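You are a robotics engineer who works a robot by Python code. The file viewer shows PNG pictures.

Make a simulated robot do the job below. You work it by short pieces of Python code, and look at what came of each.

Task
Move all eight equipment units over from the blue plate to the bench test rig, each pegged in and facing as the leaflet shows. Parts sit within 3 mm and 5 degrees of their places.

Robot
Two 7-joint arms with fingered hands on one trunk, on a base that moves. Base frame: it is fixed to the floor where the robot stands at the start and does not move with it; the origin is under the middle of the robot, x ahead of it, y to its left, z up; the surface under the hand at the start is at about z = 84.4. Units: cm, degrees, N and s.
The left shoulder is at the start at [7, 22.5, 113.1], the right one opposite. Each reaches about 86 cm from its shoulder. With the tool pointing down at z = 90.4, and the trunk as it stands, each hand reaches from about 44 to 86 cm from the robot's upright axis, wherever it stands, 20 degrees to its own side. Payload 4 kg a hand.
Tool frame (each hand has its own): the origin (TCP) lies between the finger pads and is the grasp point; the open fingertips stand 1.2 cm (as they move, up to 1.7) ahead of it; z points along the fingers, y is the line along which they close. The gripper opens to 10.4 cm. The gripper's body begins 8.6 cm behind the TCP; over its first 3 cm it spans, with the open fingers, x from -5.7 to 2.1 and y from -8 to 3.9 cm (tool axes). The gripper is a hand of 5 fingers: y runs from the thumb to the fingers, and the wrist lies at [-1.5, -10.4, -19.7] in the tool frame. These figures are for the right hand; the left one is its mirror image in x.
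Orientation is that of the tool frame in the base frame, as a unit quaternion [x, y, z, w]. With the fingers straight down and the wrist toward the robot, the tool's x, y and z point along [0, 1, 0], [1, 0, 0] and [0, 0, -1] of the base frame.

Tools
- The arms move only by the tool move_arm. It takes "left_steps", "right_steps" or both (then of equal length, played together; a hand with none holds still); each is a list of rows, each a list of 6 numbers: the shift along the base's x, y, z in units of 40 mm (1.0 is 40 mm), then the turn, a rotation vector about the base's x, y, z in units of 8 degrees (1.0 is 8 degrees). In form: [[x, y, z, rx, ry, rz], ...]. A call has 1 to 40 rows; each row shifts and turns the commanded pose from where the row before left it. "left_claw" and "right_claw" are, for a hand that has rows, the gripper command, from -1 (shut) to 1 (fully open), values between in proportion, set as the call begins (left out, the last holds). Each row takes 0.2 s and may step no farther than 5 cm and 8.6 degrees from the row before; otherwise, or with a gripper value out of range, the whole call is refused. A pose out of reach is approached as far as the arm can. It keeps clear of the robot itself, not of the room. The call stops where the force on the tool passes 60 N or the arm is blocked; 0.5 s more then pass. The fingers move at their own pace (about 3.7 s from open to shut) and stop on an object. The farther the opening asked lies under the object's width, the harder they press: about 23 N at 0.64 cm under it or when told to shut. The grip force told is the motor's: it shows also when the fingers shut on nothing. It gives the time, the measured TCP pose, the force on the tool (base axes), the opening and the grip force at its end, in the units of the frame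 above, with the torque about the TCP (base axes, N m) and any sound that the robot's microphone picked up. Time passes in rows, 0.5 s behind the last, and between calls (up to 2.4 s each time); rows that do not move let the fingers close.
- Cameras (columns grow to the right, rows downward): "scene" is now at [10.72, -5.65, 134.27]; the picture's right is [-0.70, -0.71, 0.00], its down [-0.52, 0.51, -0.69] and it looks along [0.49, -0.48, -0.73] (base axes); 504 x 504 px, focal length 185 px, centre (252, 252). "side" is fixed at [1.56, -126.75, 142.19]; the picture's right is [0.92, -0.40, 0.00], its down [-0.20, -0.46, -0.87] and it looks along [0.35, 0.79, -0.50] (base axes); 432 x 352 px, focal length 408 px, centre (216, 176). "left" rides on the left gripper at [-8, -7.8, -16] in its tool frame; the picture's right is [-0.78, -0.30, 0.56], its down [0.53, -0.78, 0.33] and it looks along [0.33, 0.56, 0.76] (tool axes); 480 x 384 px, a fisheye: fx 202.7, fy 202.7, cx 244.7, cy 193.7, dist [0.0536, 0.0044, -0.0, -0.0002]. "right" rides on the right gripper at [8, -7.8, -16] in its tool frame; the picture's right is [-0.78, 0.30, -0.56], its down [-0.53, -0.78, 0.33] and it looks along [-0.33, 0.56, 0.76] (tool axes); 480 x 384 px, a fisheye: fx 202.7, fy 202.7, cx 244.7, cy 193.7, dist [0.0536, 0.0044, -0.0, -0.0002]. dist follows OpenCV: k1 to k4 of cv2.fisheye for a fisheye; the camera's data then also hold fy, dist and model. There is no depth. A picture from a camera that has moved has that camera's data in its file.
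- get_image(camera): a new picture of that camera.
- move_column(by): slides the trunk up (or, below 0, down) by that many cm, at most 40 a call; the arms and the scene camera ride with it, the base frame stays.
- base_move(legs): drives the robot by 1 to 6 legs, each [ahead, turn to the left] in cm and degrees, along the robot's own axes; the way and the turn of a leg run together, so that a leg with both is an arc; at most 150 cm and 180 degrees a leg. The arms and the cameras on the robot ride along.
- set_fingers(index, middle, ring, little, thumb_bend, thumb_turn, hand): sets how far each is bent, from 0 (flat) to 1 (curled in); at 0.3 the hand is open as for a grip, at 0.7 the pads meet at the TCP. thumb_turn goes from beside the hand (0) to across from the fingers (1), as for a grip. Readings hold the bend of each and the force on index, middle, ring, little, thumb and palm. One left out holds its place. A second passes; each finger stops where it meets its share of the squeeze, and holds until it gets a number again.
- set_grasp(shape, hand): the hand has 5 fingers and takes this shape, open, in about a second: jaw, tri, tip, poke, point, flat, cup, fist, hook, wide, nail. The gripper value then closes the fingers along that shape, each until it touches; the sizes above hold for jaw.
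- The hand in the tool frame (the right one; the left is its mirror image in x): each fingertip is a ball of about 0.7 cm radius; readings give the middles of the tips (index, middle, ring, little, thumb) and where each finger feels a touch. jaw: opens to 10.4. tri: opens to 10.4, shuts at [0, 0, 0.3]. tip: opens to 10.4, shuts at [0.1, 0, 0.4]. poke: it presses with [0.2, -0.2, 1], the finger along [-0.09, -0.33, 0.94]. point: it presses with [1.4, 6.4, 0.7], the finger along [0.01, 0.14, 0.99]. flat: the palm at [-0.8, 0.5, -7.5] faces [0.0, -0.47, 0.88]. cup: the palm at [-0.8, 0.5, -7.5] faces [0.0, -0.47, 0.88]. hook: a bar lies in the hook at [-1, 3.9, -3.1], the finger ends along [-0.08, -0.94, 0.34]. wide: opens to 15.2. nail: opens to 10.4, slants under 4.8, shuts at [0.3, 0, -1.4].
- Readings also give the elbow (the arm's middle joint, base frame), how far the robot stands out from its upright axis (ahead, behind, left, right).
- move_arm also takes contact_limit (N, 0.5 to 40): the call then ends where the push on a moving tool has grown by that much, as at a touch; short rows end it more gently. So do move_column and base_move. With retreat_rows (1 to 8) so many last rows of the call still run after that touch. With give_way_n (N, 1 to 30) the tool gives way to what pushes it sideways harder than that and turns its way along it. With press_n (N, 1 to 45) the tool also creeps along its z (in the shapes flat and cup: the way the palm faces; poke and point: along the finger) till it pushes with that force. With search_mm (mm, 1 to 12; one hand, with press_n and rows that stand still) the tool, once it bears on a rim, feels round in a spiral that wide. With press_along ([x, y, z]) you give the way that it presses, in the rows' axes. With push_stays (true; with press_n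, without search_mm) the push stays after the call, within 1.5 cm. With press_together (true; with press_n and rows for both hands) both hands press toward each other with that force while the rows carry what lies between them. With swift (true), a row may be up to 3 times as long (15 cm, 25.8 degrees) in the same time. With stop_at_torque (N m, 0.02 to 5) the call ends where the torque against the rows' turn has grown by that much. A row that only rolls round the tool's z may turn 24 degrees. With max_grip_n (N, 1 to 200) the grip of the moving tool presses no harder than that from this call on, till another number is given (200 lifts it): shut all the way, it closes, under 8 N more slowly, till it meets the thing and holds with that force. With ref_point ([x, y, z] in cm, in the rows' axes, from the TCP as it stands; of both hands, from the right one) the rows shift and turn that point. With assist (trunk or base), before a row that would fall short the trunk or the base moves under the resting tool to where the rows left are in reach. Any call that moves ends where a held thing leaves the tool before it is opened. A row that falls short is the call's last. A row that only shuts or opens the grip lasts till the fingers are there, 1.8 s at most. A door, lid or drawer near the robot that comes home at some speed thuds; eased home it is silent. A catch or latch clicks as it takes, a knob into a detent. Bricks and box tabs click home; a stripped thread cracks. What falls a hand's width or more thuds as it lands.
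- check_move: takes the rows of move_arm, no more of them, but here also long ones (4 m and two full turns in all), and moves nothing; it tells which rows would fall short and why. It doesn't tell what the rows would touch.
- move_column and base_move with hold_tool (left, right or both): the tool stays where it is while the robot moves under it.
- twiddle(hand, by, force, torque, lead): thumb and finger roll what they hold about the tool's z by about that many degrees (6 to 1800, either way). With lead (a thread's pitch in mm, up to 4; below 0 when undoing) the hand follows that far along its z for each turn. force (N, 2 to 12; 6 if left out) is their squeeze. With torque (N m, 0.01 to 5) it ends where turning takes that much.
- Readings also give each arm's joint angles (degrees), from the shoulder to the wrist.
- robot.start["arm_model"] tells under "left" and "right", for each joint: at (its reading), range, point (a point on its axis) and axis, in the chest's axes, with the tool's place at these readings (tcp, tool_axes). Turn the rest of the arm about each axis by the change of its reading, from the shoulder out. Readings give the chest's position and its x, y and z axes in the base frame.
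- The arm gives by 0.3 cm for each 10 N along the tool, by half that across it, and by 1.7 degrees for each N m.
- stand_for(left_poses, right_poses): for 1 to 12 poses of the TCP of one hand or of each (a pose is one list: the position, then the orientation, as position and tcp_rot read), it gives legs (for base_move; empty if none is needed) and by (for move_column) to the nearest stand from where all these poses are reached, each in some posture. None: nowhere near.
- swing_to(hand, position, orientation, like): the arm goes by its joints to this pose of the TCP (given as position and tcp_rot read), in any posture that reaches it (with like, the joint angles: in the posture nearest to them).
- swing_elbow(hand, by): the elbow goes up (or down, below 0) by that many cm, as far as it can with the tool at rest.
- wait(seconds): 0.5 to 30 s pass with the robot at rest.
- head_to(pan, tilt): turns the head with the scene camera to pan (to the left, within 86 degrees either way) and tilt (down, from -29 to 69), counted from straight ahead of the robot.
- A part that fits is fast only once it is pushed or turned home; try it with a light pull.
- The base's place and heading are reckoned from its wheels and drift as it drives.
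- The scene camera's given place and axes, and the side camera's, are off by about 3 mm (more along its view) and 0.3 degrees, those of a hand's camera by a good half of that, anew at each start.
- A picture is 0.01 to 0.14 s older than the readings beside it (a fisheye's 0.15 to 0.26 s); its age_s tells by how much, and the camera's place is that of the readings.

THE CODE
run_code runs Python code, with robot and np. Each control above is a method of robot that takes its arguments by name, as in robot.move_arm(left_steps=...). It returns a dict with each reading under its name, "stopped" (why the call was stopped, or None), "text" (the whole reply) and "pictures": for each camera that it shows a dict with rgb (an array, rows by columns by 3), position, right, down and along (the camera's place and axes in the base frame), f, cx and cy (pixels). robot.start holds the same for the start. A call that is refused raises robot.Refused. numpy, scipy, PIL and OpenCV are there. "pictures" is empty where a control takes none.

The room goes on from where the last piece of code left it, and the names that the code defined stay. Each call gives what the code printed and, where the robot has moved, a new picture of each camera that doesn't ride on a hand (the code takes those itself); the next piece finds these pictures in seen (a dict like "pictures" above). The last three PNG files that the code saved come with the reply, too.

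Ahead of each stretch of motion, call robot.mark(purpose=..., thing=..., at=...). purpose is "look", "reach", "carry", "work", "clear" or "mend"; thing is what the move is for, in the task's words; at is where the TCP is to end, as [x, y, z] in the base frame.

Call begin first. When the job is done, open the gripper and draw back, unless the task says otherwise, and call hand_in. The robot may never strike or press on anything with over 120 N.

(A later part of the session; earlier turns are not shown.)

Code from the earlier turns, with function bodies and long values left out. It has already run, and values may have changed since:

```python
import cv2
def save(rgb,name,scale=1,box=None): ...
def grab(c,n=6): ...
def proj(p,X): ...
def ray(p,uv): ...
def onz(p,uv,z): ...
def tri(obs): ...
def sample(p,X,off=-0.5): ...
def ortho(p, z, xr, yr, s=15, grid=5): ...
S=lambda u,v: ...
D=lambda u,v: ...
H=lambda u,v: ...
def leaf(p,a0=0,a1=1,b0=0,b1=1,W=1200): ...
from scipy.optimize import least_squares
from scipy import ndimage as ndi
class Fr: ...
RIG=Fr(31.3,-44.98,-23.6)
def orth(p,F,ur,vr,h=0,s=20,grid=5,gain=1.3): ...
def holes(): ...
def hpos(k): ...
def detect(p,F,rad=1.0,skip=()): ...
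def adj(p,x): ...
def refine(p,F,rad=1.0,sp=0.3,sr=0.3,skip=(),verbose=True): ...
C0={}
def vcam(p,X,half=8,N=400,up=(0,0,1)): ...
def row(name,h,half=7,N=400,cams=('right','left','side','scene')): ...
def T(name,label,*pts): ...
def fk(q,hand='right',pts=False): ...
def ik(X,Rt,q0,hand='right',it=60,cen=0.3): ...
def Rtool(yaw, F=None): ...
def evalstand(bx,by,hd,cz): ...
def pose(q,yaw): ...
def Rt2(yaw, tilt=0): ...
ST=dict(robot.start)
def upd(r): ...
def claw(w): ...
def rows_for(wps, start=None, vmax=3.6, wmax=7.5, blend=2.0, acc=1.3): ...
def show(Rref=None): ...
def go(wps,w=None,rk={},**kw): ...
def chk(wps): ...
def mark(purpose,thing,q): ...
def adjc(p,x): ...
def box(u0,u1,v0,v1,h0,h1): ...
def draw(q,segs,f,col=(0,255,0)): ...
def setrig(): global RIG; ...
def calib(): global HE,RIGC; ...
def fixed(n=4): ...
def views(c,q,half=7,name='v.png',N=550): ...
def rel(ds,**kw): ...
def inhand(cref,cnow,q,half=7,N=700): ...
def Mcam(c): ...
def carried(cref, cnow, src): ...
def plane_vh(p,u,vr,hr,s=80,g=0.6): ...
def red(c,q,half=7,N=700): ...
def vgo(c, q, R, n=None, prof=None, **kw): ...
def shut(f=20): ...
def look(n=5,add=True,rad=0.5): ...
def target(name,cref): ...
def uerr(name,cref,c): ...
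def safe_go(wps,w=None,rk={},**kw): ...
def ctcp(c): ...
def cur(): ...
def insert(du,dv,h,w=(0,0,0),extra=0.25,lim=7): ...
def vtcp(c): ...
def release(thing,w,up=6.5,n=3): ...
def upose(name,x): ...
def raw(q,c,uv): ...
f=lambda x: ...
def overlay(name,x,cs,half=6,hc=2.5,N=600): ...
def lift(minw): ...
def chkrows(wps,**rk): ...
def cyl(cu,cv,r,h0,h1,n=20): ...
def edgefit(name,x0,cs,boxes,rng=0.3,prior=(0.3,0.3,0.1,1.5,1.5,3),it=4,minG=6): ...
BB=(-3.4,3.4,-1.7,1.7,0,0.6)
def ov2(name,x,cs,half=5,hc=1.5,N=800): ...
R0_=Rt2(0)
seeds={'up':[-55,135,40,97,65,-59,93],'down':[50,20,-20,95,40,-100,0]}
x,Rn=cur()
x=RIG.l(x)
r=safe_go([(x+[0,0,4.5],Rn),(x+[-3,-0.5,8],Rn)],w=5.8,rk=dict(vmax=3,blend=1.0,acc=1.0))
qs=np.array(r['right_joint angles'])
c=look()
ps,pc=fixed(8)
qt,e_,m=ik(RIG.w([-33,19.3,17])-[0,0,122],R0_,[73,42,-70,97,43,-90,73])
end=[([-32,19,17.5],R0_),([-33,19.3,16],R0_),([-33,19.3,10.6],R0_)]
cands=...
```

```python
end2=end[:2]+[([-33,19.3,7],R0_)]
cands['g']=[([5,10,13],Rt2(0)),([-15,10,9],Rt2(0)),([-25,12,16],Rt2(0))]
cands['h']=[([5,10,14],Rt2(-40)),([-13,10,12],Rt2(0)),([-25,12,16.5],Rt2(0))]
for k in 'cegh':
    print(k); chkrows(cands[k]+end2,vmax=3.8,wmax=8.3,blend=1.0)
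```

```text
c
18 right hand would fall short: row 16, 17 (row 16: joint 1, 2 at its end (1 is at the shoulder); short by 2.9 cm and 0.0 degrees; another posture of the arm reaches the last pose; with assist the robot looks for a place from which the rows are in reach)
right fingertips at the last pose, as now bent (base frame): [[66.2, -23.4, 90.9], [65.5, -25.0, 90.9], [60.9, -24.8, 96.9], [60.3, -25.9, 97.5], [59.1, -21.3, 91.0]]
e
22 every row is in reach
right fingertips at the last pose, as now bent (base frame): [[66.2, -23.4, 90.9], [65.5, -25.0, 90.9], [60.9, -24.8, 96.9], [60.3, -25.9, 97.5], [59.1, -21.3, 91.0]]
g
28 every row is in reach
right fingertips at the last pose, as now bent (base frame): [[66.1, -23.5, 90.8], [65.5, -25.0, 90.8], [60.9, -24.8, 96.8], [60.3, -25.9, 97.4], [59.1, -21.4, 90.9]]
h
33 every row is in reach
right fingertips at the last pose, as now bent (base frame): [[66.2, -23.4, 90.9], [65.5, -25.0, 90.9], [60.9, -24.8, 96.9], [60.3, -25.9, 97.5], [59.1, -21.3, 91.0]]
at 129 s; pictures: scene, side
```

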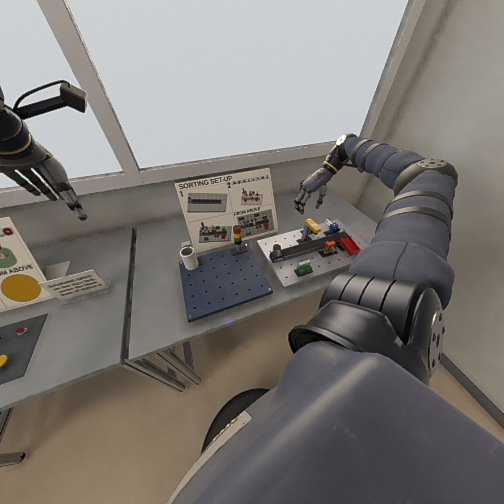

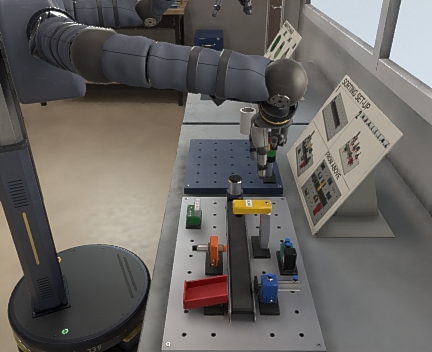

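```python
RG=R0_
tail=[([-32.2,18.7,16.5],RG),([-32.9,19.3,15.8],RG),([-32.9,19.3,14.6],RG)]
opts=[[([0,9,15],Rt2(40)),([-15,7.5,14.5],Rt2(20)),([-25,12,16],Rt2(5))],cands['e']]
for o in opts:
    t=robot.check_move(right_steps=rows_for(o+tail,vmax=3.8,wmax=8.3,blend=2.0,acc=1.0)+[[0,0,-0.3,0,0,0]]*6)['text']; print(t[:80])
    if t.startswith('every'): break
else: raise RuntimeError
mark('reach','white magazine unit',[-33,19.25,10.8])
r=go(o+tail,w=5.9,rk=dict(vmax=3.8,wmax=8.3,blend=2.0,acc=1.0))
print(r['right_joint angles'],r['right_elbow'],r['right_fingertips'])
c=look()
ps,pc=fixed(6); pl,_=refine(grab('left',5),RIG,1.0)
save(np.hstack([vcam(k,RIG.w([-33,18,11]),8,550)['rgb'] for k in (c,ps,pl)]),'a.png')
```

```text
every row is in reach
right fingertips at the last pose, as now bent (base frame
t 133.1 stop None | tcp [-32.9   19.52  14.63] rot err [-0.19  0.02  0.14] F [-0.5 -0.2 -0.3] M [ 0.01 -0.02 -0.01] w 5.82 grip 0.1 ff [0.0, 0.0, 0.0, 0.0, 0.0, 0.0] cz 122.1
[51.8, 30.5, -39.9, 96.7, 23.4, -99.4, 55.6] [30.72, -38.06, 105.16] [[0.92, 3.64, 0.45], [-0.81, 3.69, 0.34], [-2.53, -0.72, -5.54], [-3.7, -0.76, -6.24], [0.01, -3.73, 0.27]]
27 holes [-0.047 -0.019  0.186 -0.024  0.117  0.048] res med/max [0.07 0.24]
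seen tcp [-32.85  19.47  14.81]
9 holes [-0.055 -0.222  0.135 -0.211  0.032  0.054] res med/max [0.09 0.14]
at 133 s; pictures: scene, side, a.png
```

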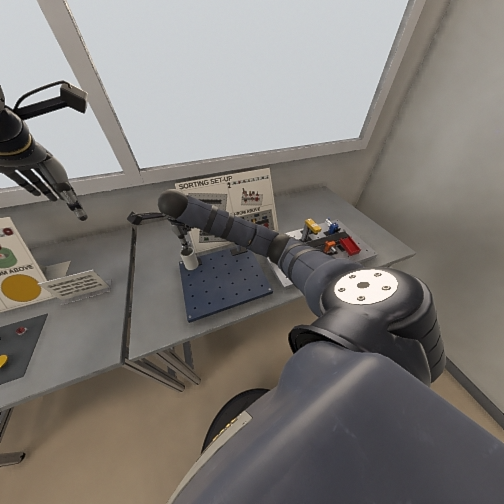

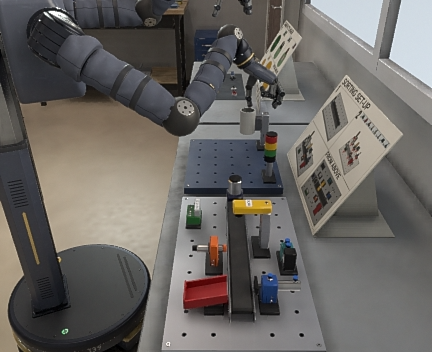

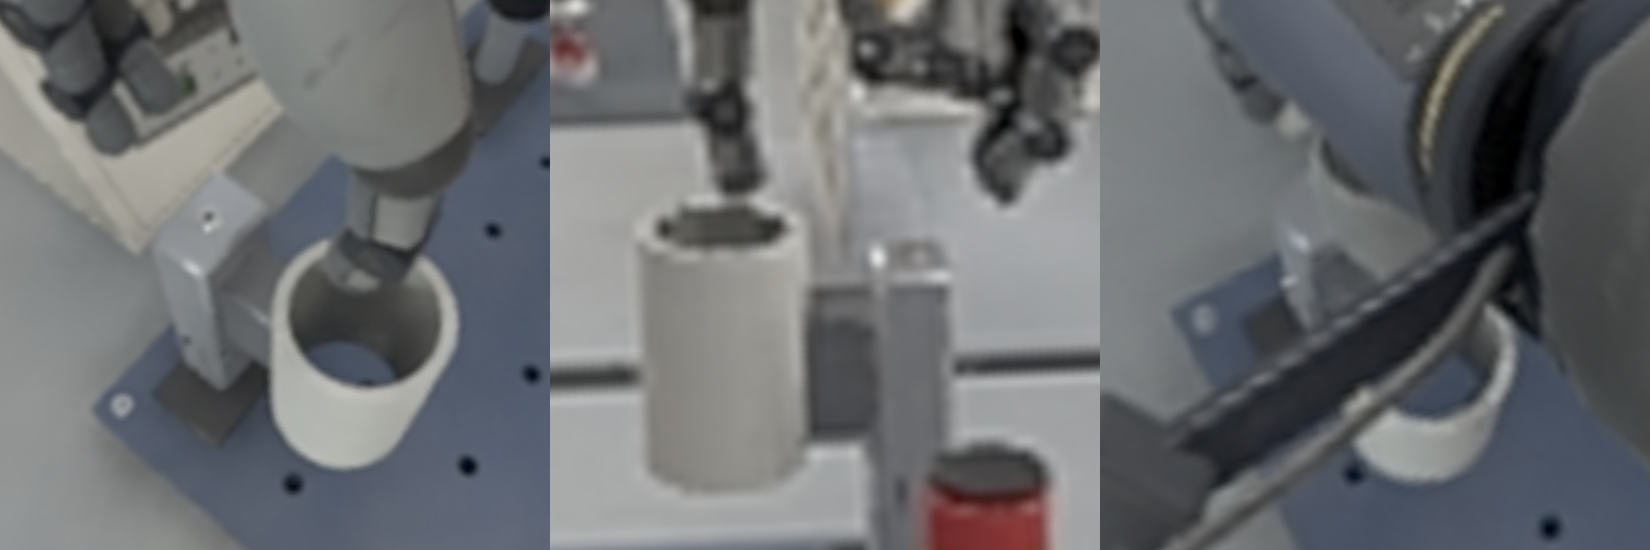

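```python
r=vgo(c,[-32.96,19.3,10.7],RG,prof=[0.3,0.4,0.5,0.5,0.5,0.5,0.5,0.5,0.4],contact_limit=3)
cA=look()
ps,pc=fixed(6)
save(np.hstack([vcam(k,RIG.w([-33,18,9]),8,650)['rgb'] for k in (cA,ps)]),'a.png')
```

```text
t 135.3 stop None | tcp [-32.9   19.28  10.48] rot err [ 0.16 -0.13 -0.27] F [-0.4 -0.2 -0.2] M [-0.03  0.01  0.  ] w 5.82 grip 0.0 ff [0.0, 0.0, 0.0, 0.0, 0.0, 0.0] cz 122.1
22 holes [-0.033  0.155  0.073  0.002 -0.09   0.08 ] res med/max [0.06 0.22]
seen tcp [-33.05  19.22  10.56]
at 135 s; pictures: scene, side, a.png
```

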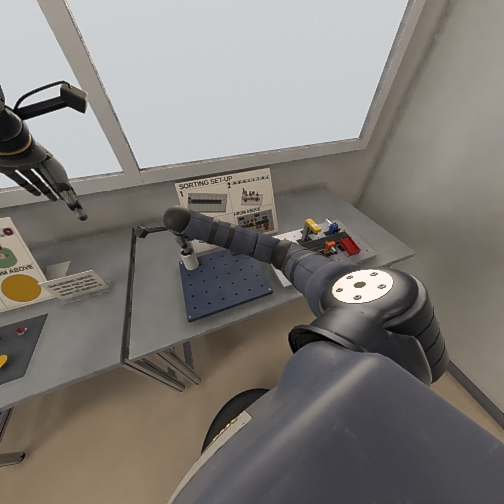

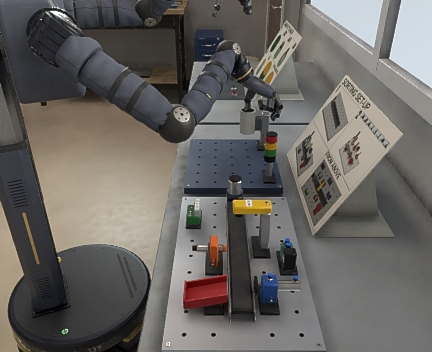

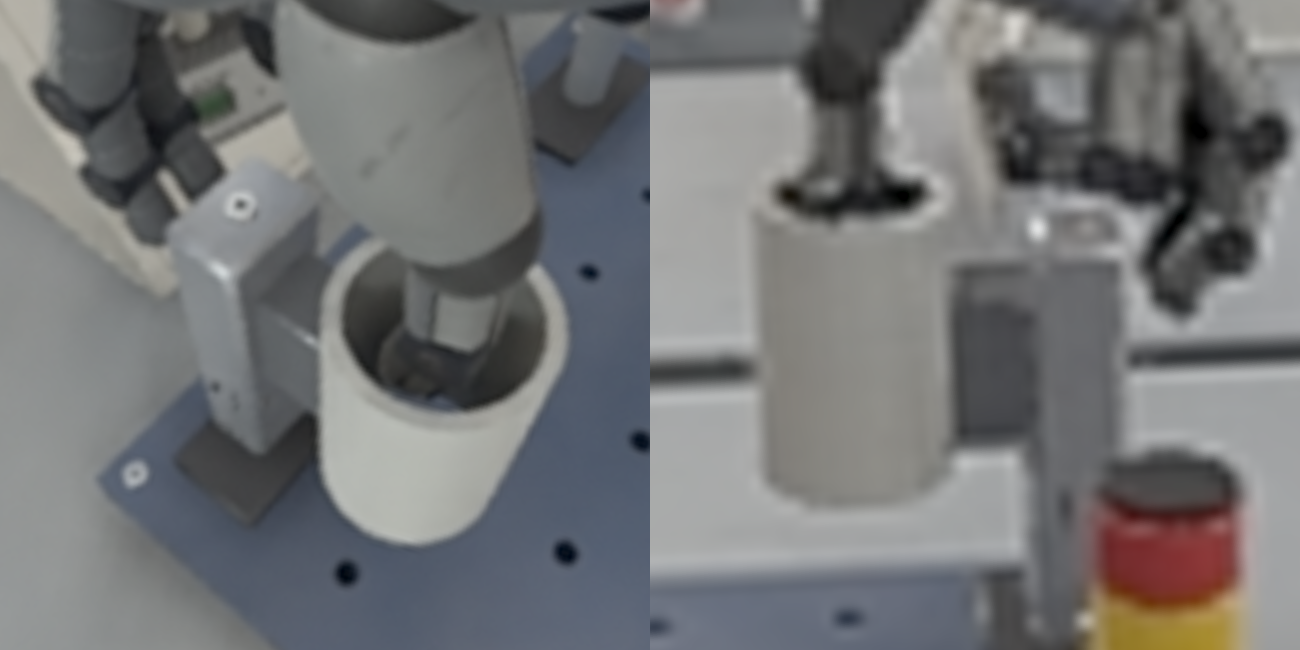

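```python
r=shut(20); print(r['right_fingertips'])
cB=look()
save(np.hstack([vcam(k,RIG.w([-33,18.5,7]),8,700)['rgb'] for k in (cA,cB)]),'a.png')
Xt,Rt=target('mag',cB); print(Xt)
print(tri([(C0['side'],D(342,474)),(C0['right'],H(512,664)),(C0['scene'],S(648,497))]), 'motor top')
chkrows([([-33,19.2,14.5],RG),([-24,13.3,17.5],RG),([-2,13.8,20],RG),(Xt+[-1,0,8],RG),(Xt+[0,0,5],RG),(Xt+[0,0,-1],RG)],vmax=3.0)
```

```text
t 136.8 stop None | tcp [-32.91  19.27  10.52] rot err [ 0.17 -0.11 -0.23] F [0.3 1.8 0.6] M [-0.01 -0.    0.  ] w 3.69 grip 19.8 ff [9.9, 9.5, 0.0, 0.0, 19.1, 0.0] cz 122.1
[[0.77, 2.19, 0.41], [-0.93, 2.24, 0.39], None, None, [-0.12, -2.36, 0.3]]
[[0.76, 2.59, 0.35], [-0.83, 2.63, 0.54], [-2.55, -0.76, -6.0], [-3.6, -0.78, -6.55], [-0.06, -2.8, 0.31]]
22 holes [-0.019  0.114 -0.03  -0.021 -0.09   0.055] res med/max [0.05 0.2 ]
seen tcp [-33.02  19.24  10.5 ]
[ 7.4796848  14.2431108  10.49688277]
(array([ 40.6538098 , -49.34799915,  91.74540874]), [array([-0.1,  0.1]), array([0.2, 0.3]), array([-0.2, -0. ])]) motor top
21 every row is in reach
right fingertips at the last pose, as now bent (base frame): [[44.2, -58.1, 93.4], [43.5, -59.6, 93.4], [39.9, -59.8, 99.8], [39.4, -60.7, 100.4], [39.0, -56.6, 93.5]]
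at 137 s; pictures: scene, side, a.png
```

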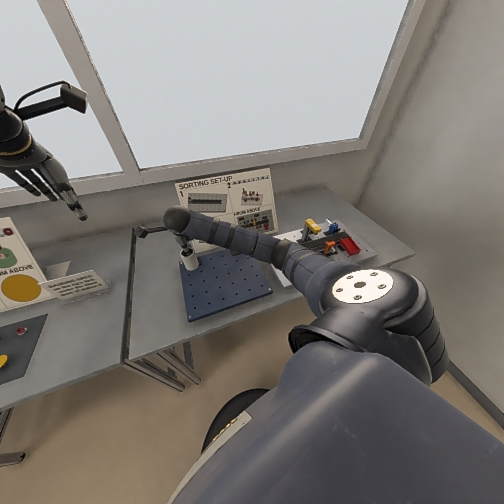

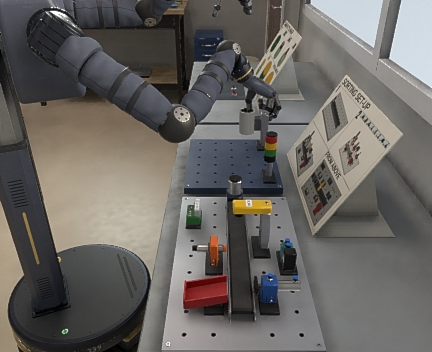

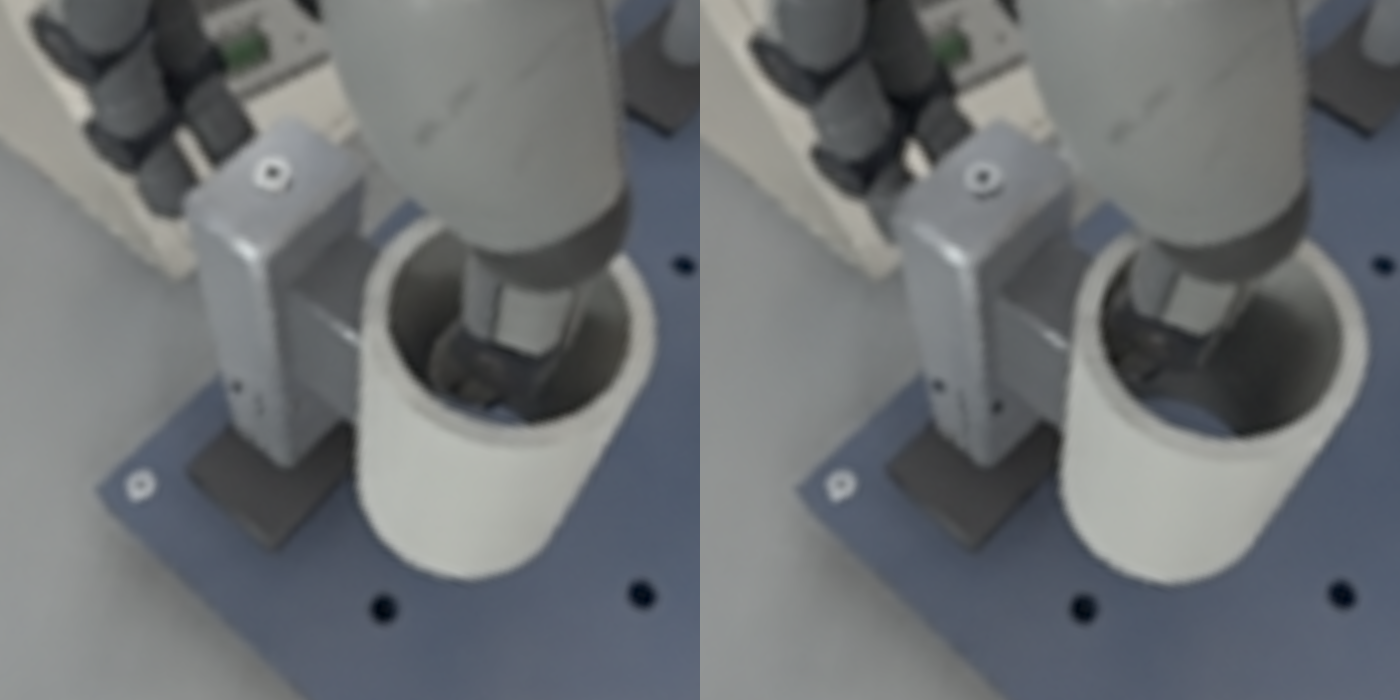

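```python
mark('carry','white magazine unit',Xt)
lift(3.3)
RG=Rt
r=safe_go([([-32,18.3,15.3],RG),([-24,13.0,17.5],RG),([-2,13.8,20],RG),(Xt+[-1,0,8],RG),(Xt+[0,0,5.5],RG),(Xt+[0,0,2.2],RG)],rk=dict(vmax=2.8,blend=1.5,acc=0.6))
print(r['right_joint angles'],r['right_elbow'],r['right_touch'])
cD=look(); e,w=uerr('mag',cB,cD)
save(inhand(cA,cD,[-33,18.5,7],8),'a.png')
ps,pc=fixed(8); save(plane_vh(ps,10,(6,20),(-2,18),50),'b.png')
save(overlay('mag',np.r_[e,w],(cD,ps,pc),9,6),'c.png')
```

```text
t 138.1 stop None | tcp [-33.01  19.17  13.26] rot err [ 0.19 -0.13 -0.27] F [ 0.5 -0.4 -3.2] M [ 0.03  0.   -0.02] w 3.60 grip 19.7 ff [10.1, 9.4, 0.1, 0.1, 20.0, 0.0] cz 122.1
[[0.85, 2.25, 0.49], [-0.73, 2.24, 0.38], None, None, [0.05, -2.34, 0.25]]
t 142.9 stop None | tcp [ 7.45 14.55 12.64] rot err [-0.11 -0.09 -0.07] F [-0.6  0.7 -3.4] M [0.01 0.02 0.  ] w 3.60 grip 19.3 ff [10.2, 9.4, 0.0, 0.0, 20.3, 0.0] cz 122.1
[-18.2, 55.8, 39.0, 108.1, 50.3, -78.6, 17.4] [2.96, -50.15, 105.22] [[0.96, 2.17, 0.37], [-0.77, 2.2, 0.4], None, None, [0.1, -2.39, 0.4]]
22 holes [-0.064 -0.034  0.106  0.187  0.055  0.033] res med/max [0.08 0.23]
seen tcp [ 7.47 14.47 12.71]
unit off [-0.02  0.19  2.21] rot [-0.24  0.05 -0.04]
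at 143 s; pictures: scene, side, a.png, b.png, c.png
```

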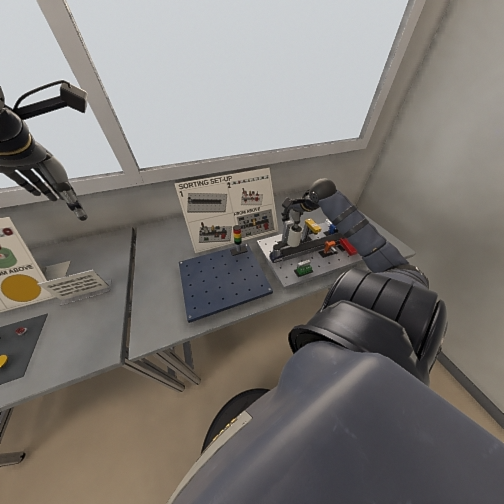

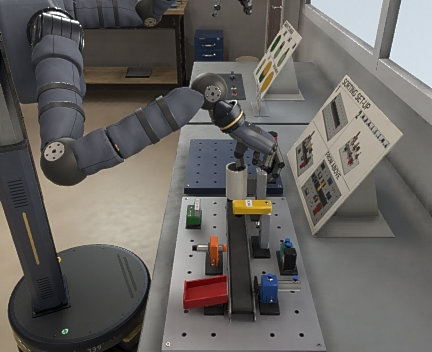

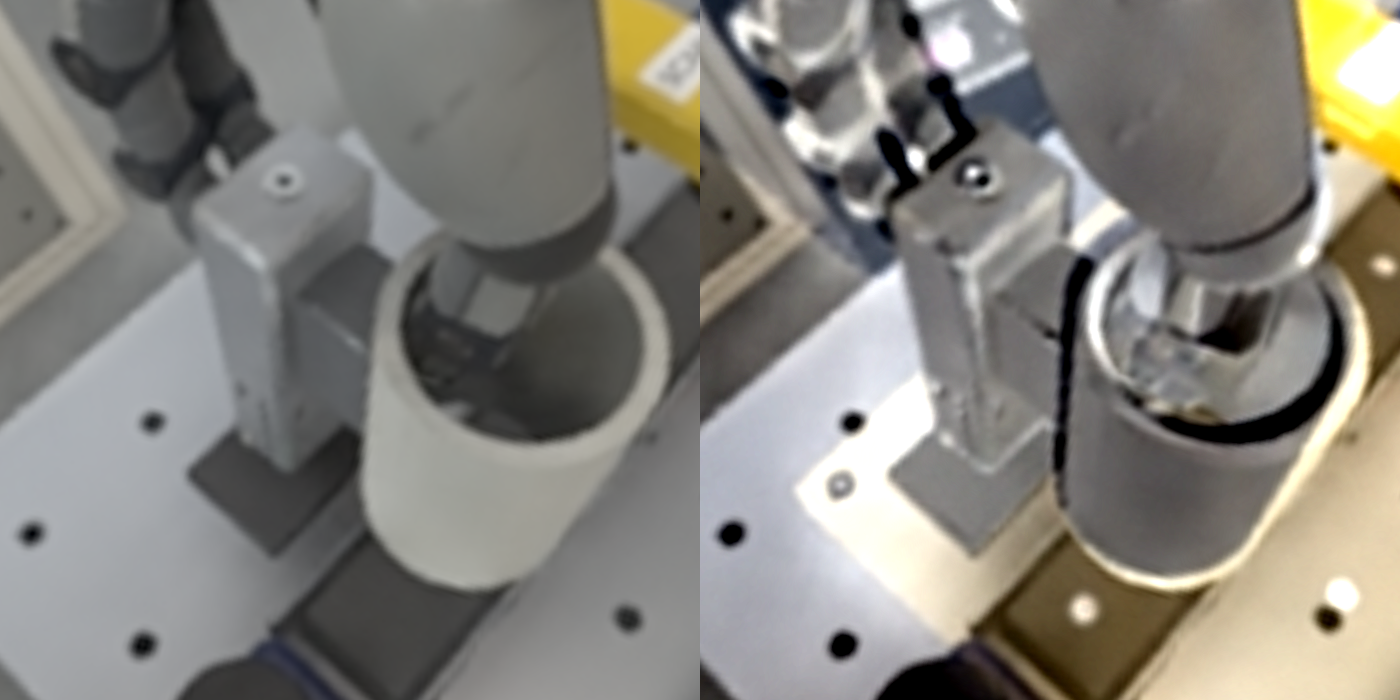

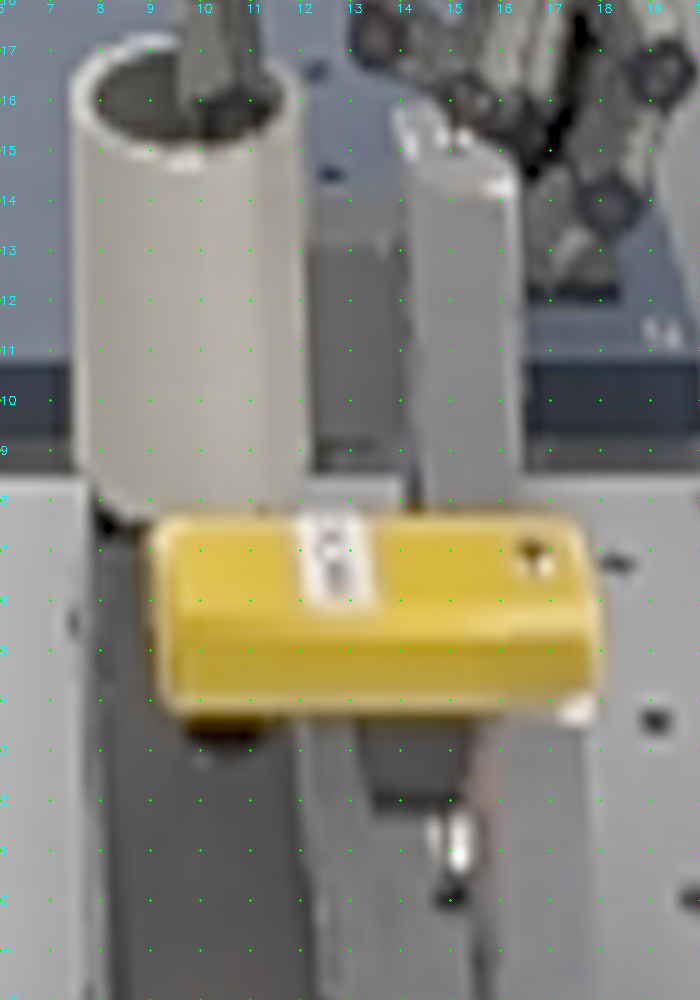

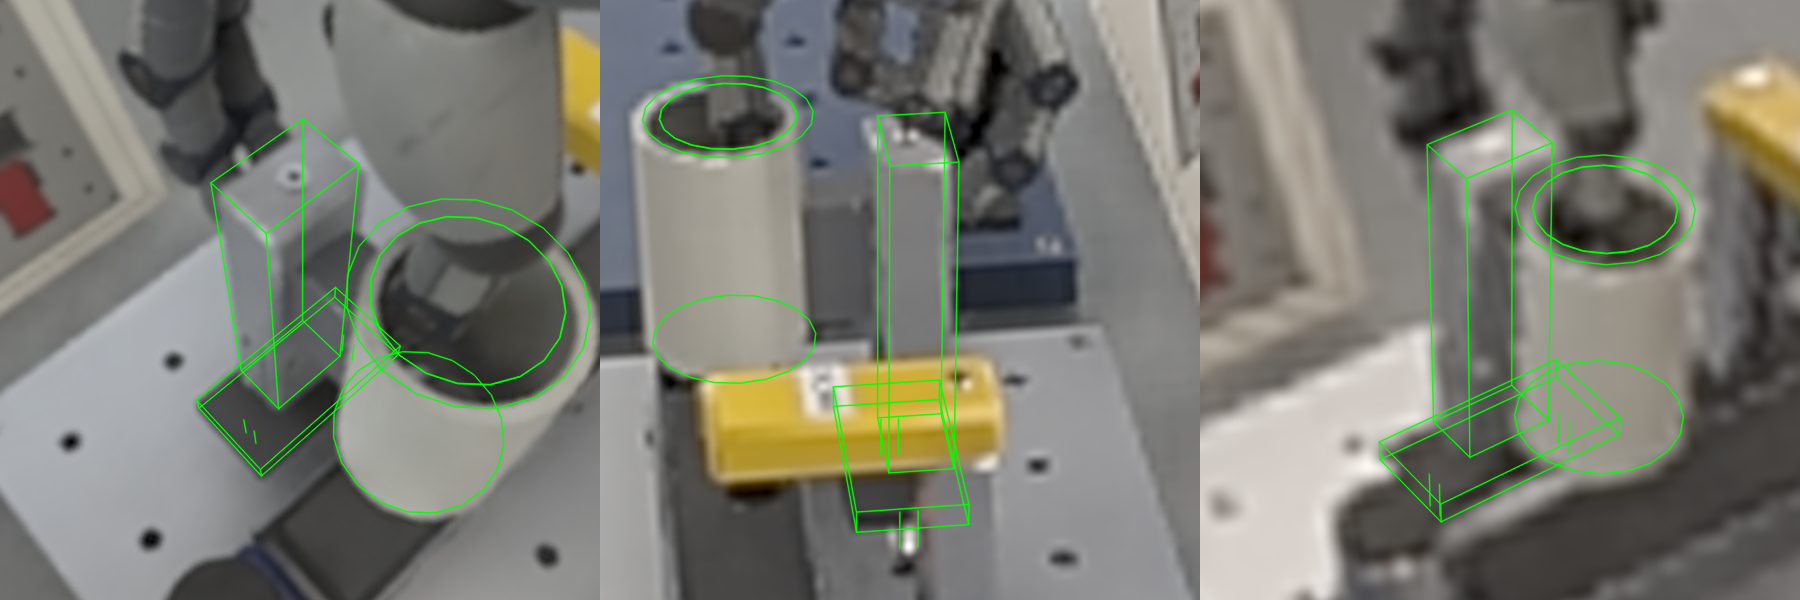

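```python
MB=[BB,(-1.45,1.45,-0.45,1.45,0.8,11.4)]
xs,ob=edgefit('mag',np.r_[-0.03,0.05,2.1,1.1,0,0],(cD,ps),MB,rng=0.2)
qa=vcam(cA,RIG.w([-33,18.5,7]),8,700); qb=vcam(dict(cA,rgb=cD['rgb']),RIG.w([-33,18.5,7]),8,700)
def match(qa,qb,pt,r=22,s=22):
    def g(q):
        im=q['rgb'].astype(np.float32).mean(2); return np.sqrt(np.hypot(ndi.gaussian_filter(im,2,order=(0,1)),ndi.gaussian_filter(im,2,order=(1,0))))
    A,B=g(qa),g(qb); x,y=pt
    m=cv2.matchTemplate(B[y-r-s:y+r+s+1,x-r-s:x+r+s+1],A[y-r:y+r+1,x-r:x+r+1],cv2.TM_CCOEFF_NORMED); i,j=np.unravel_index(m.argmax(),m.shape)
    return np.array([x+j-s,y+i-s]),m.max()
fe=[((273,174),11.5),((273,548),0.2),((190,470),0.4),((283,465),0.8),((190,210),11.3)]
P3=[];UV=[]
for pt,h in fe:
    b,sc=match(qa,qb,pt); P=RIG.l(onz(qa,np.array(pt,float),RIG.o[2]+h))-[-33,20,0]; print(pt,b-pt,round(sc,2),np.round(P,2)); P3.append(P); UV.append(raw(qa,cA,b))
def tubec(q):
    return None
P3.append(RIG.l(onz(qa,np.array([510.,320]),RIG.o[2]+12.6))-[-33,20,0]); UV.append(raw(qa,cA,(523,337)))
f=lambda x:np.r_[(proj(cD,upose('mag',x)(P3))-np.array(UV)).ravel()/0.3,(x[2]-2.1)/0.05]
s=least_squares(f,xs,loss='soft_l1'); print(np.round(s.x,2),np.round(s.fun,1))
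save(overlay('mag',xs,(cD,ps),8.5,6,850),'c.png')
```

```text
124 edge pts; pose [-0.17  0.06  2.14 -0.2   0.71 -0.09] pegs [[-2.69, 0.06, 0.77], [2.31, 0.05, 0.71]]
(273, 174) [12  7] 0.86 [ 0.08  0.58 11.5 ]
(273, 548) [-8 10] 0.61 [-3.33 -1.61  0.2 ]
(190, 470) [3 4] 0.93 [-3.31  1.71  0.4 ]
(283, 465) [2 5] 0.97 [-1.52 -0.31  0.8 ]
(190, 210) [17 -2] 0.67 [-1.52  1.28 11.3 ]
[-0.17 -0.04  2.12  0.1   1.55 -2.74] [ 2.2  3.6  2.1  2.6 -0.  -2.  -2.4 -0.3 -2.2 -0.  -0.  -0.9  0.4]
at 143 s; pictures: c.png
```

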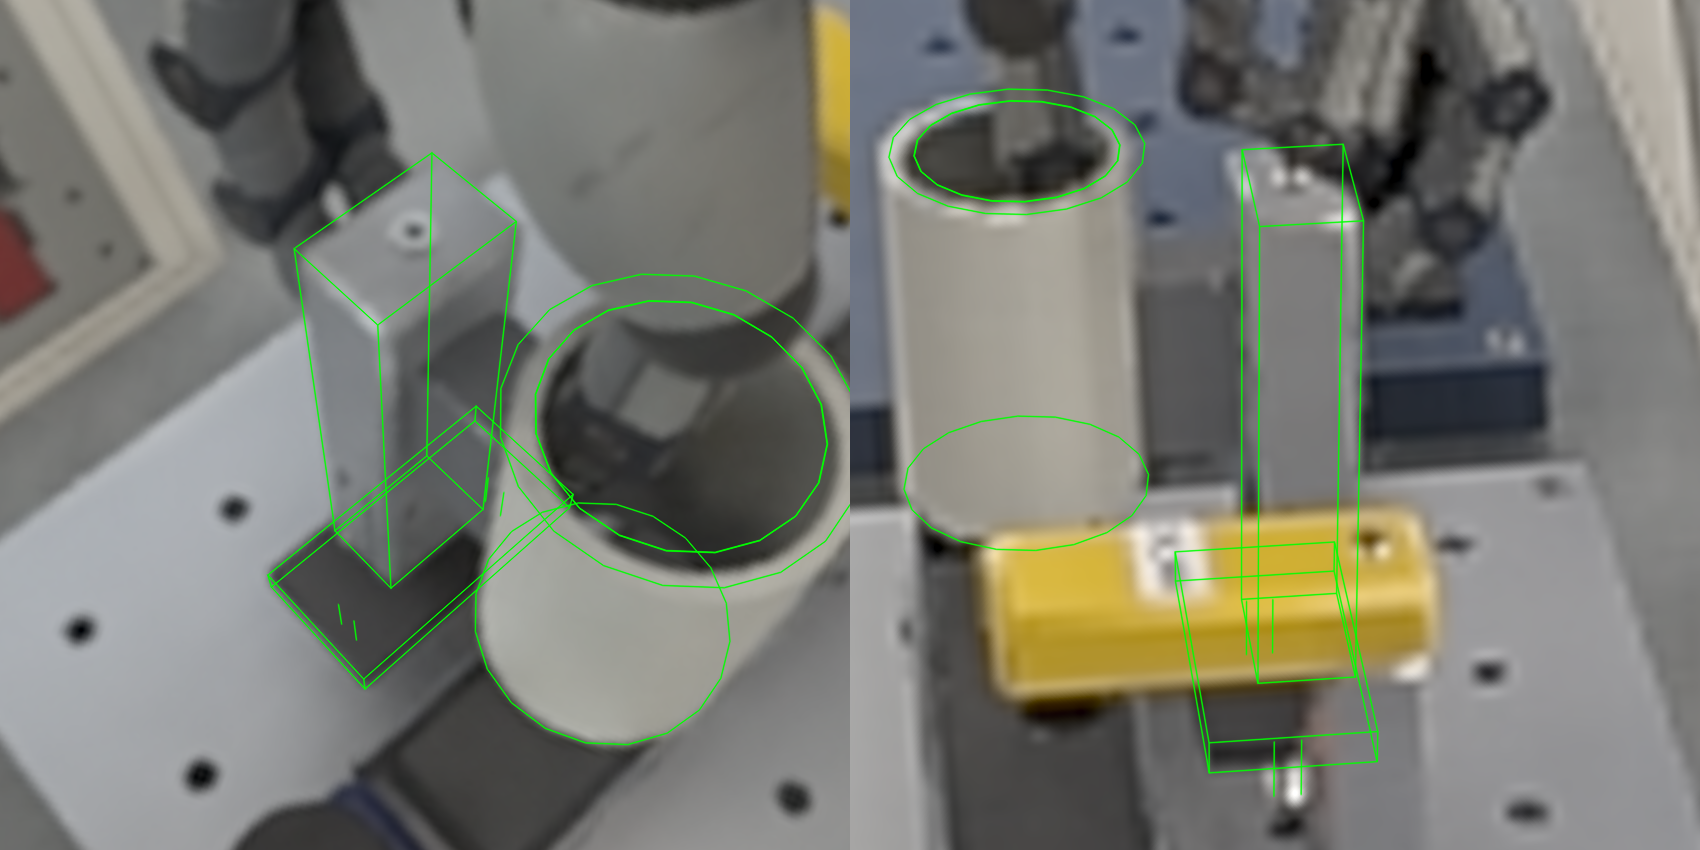

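```python
def foot(cam,pos,h,s=90):
    F=Fr(*RIG.w([pos[0],pos[1],0])[:2],RIG.a,RIG.o[2])
    im=orth(cam,F,(-4.5,2),(-3,3),h+0.3,s,grid=0,gain=1.8)
    cv2.rectangle(im,(int((4.5-3.4)*s),int((3-1.7)*s)),(int((4.5+3.4)*s),int((3+1.7)*s)),(0,255,0),1); return im
save(np.hstack([foot(cA,(-33,20),0),foot(cD,(7.5,15),2.15)]),'a.png')
```

```text
at 143 s; pictures: a.png
```

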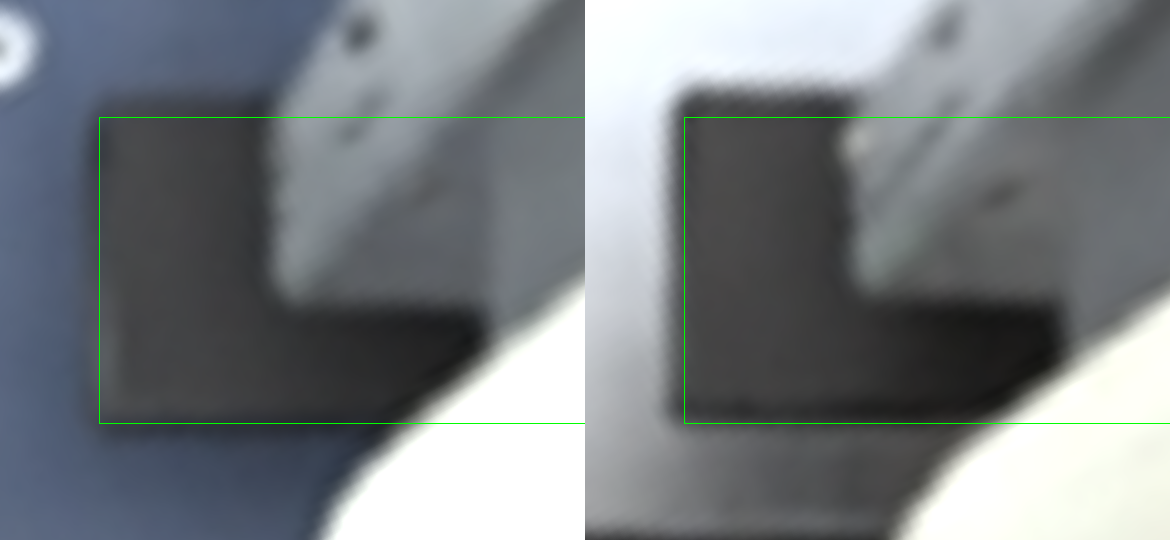

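```python
r=rel([[0.03,0,-0.15,-0.3,0,0],[0,0,-0.25],[0,0,-0.2],[0,0,-0.15],[0,0,-0.15],[0,0,-0.2]]+[[0,0.03,-0.25,-0.15,0,0]]*5+[[0,0,-0.2]]*2+[[0,0,0]],contact_limit=7); print(r['right_touch'])
cE=look(); e,w=uerr('mag',cB,cE); ps,pc=fixed(8)
save(np.hstack([foot(cA,(-33,20),0),foot(cE,(7.5,15),max(0,e[2]-0.06))]),'a.png')
save(overlay('mag',np.zeros(6),(cE,ps),8.5,6,750),'c.png')
```

```text
t 146.3 stop stopped in row 14 (right hand): the force on the tool changed by as much as was asked; the commanded pose now lies on the row's line, as far along as the tool got | tcp [ 7.58 14.5  10.51] rot err [-0.51  0.1  -0.27] F [-1.  -0.2 -1. ] M [-0.06 -0.01 -0.01] w 3.59 grip 19.9 ff [10.2, 9.8, 0.0, 0.0, 20.9, 0.0] cz 122.1
["stopped in row 14 (right hand): the force on the tool changed by as much as was asked; the commanded pose now lies on the row's line, as far along as the tool got"]
[[0.83, 2.14, 0.33], [-0.87, 2.22, 0.43], None, None, [0.04, -2.43, 0.28]]
21 holes [0.09  0.027 0.004 0.107 0.055 0.181] res med/max [0.09 0.24]
seen tcp [ 7.48 14.57 10.49]
unit off [-0.03  0.22 -0.01] rot [-0.61  0.18 -0.09]
at 146 s; pictures: scene, side, a.png, c.png
```

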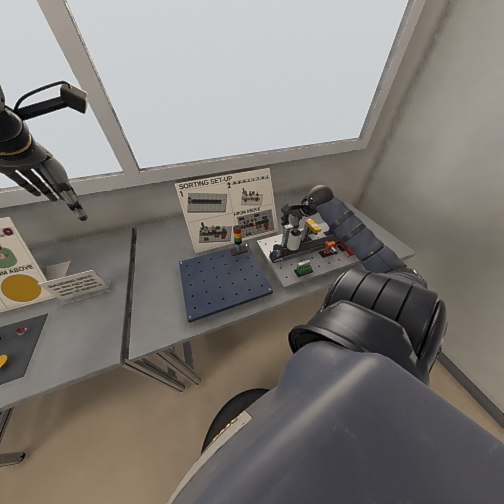

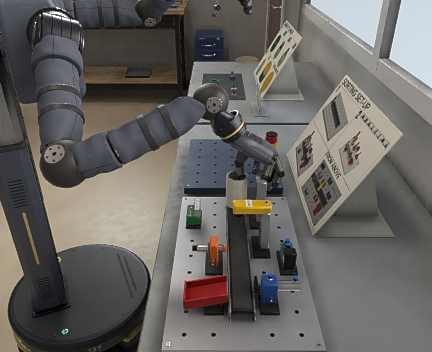

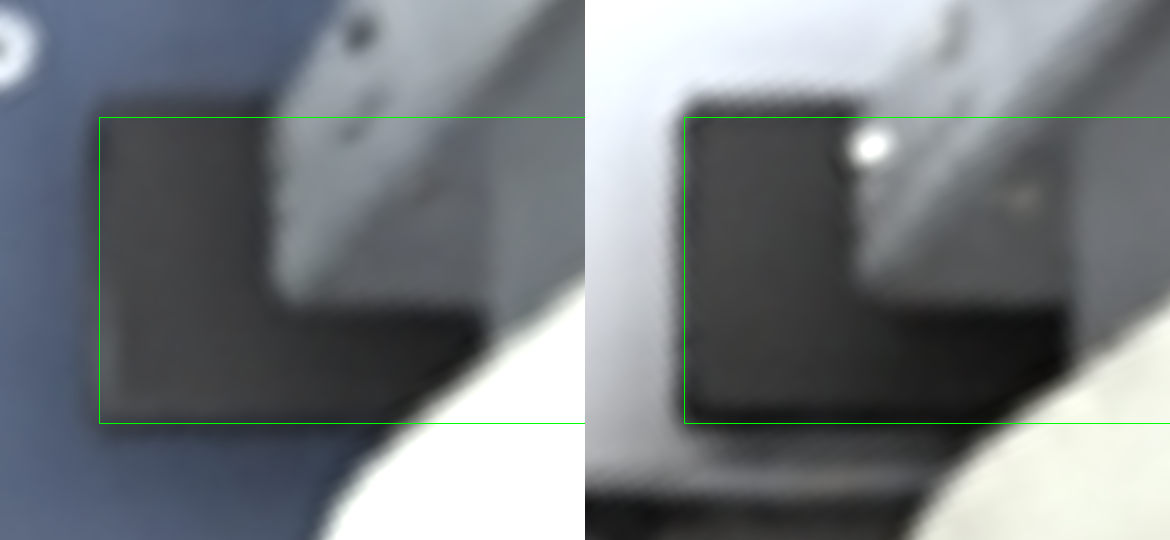

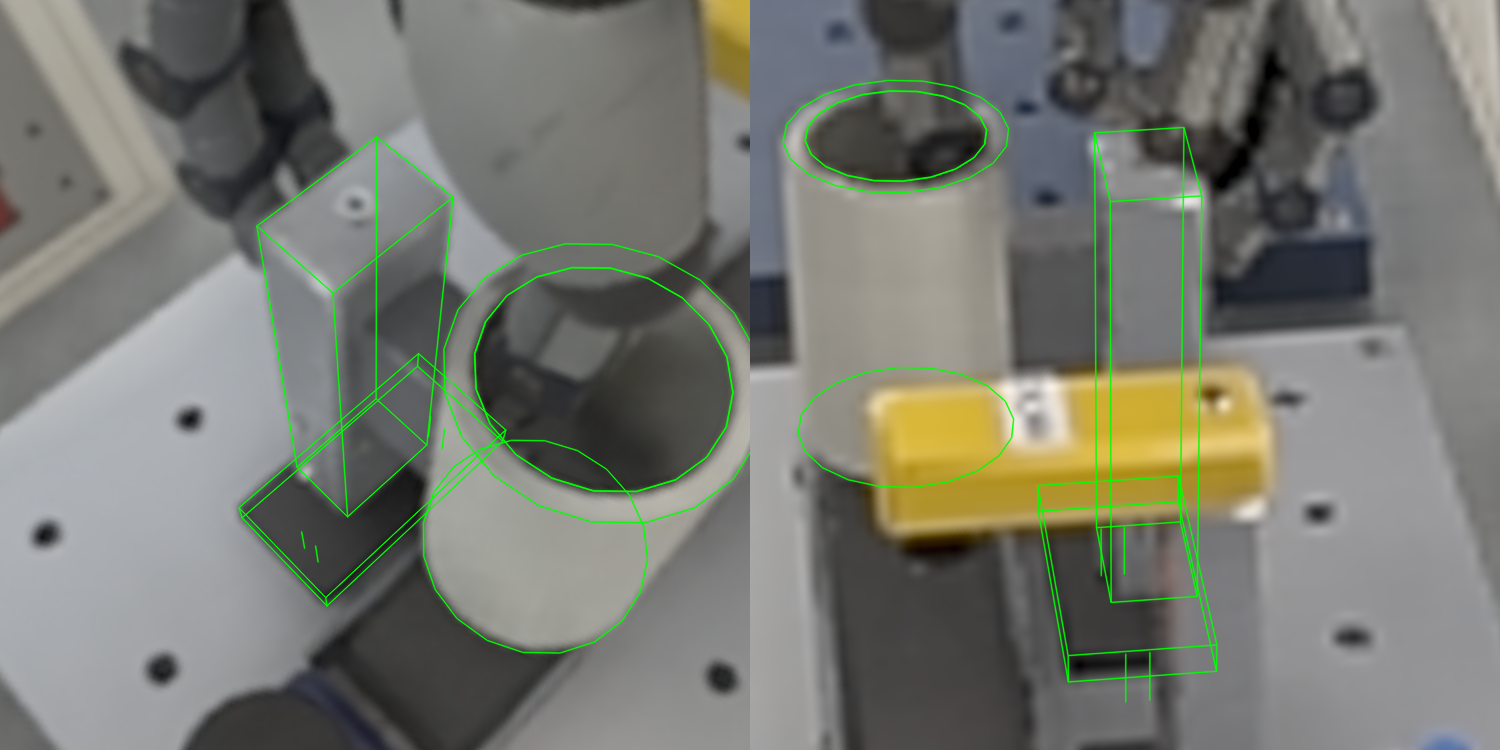

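```python
x,Rn=cur(); x=RIG.l(x); mark('clear','white magazine unit',x+[0,0,6.5])
rel([[0,-0.1,0.03],[0,0,0]],right_claw=claw(5.7))
x,Rn=cur(); x=RIG.l(x); RG=Rt2(0)
mark('reach','stack light unit',[-13,20,10])
r=safe_go([(x+[0,0,7],Rn),([-12,19.7,18],RG),([-13,20,17],RG),([-13,20,15.3],RG)],rk=dict(vmax=3.2,blend=1.2,acc=0.8))
print(r['right_joint angles'],r['right_elbow'],r['right_fingertips'])
c=look()
save(c['rgb'],'r.png',2.5)
save(leaf(c,0,1,0,1,1500),'b.png')
ps,pc=fixed(6); pl,_=refine(grab('left',5),RIG,1.0)
ims=[]
for k in (c,C0['side'],pl):
    q=vcam(k,RIG.w([-13,20,7]),8,550); ims.append(q['rgb'])
save(np.hstack(ims),'a.png')
```

```text
t 147.1 stop None | tcp [ 7.46 14.6  10.44] rot err [-0.45  0.19 -0.02] F [ 0.4 -1.4 -0.2] M [ 0.02 -0.02 -0.01] w 4.69 grip 0.0 ff [0.0, 0.1, 0.0, 0.1, 0.0, 0.0] cz 122.1
t 150.3 stop None | tcp [-12.88  19.83  15.24] rot err [-0.22 -0.04 -0.27] F [-0.6  0.4 -0.2] M [-0.01 -0.02  0.03] w 5.74 grip 0.1 ff [0.0, 0.0, 0.0, 0.1, 0.1, 0.0] cz 122.3
[32.6, 58.3, -19.7, 107.5, 40.4, -88.1, 46.1] [18.42, -50.22, 108.25] [[0.96, 3.62, 0.42], [-0.96, 3.6, 0.39], [-2.44, -0.67, -5.5], [-3.59, -0.84, -6.19], [0.04, -3.68, 0.32]]
31 holes [ 0.014  0.03   0.204  0.057 -0.015  0.049] res med/max [0.1  0.22]
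seen tcp [-12.93  19.83  15.44]
23 holes [-0.182 -0.135  0.173 -0.314 -0.065  0.095] res med/max [0.05 0.17]
at 150 s; pictures: scene, side, r.png, b.png, a.png
```

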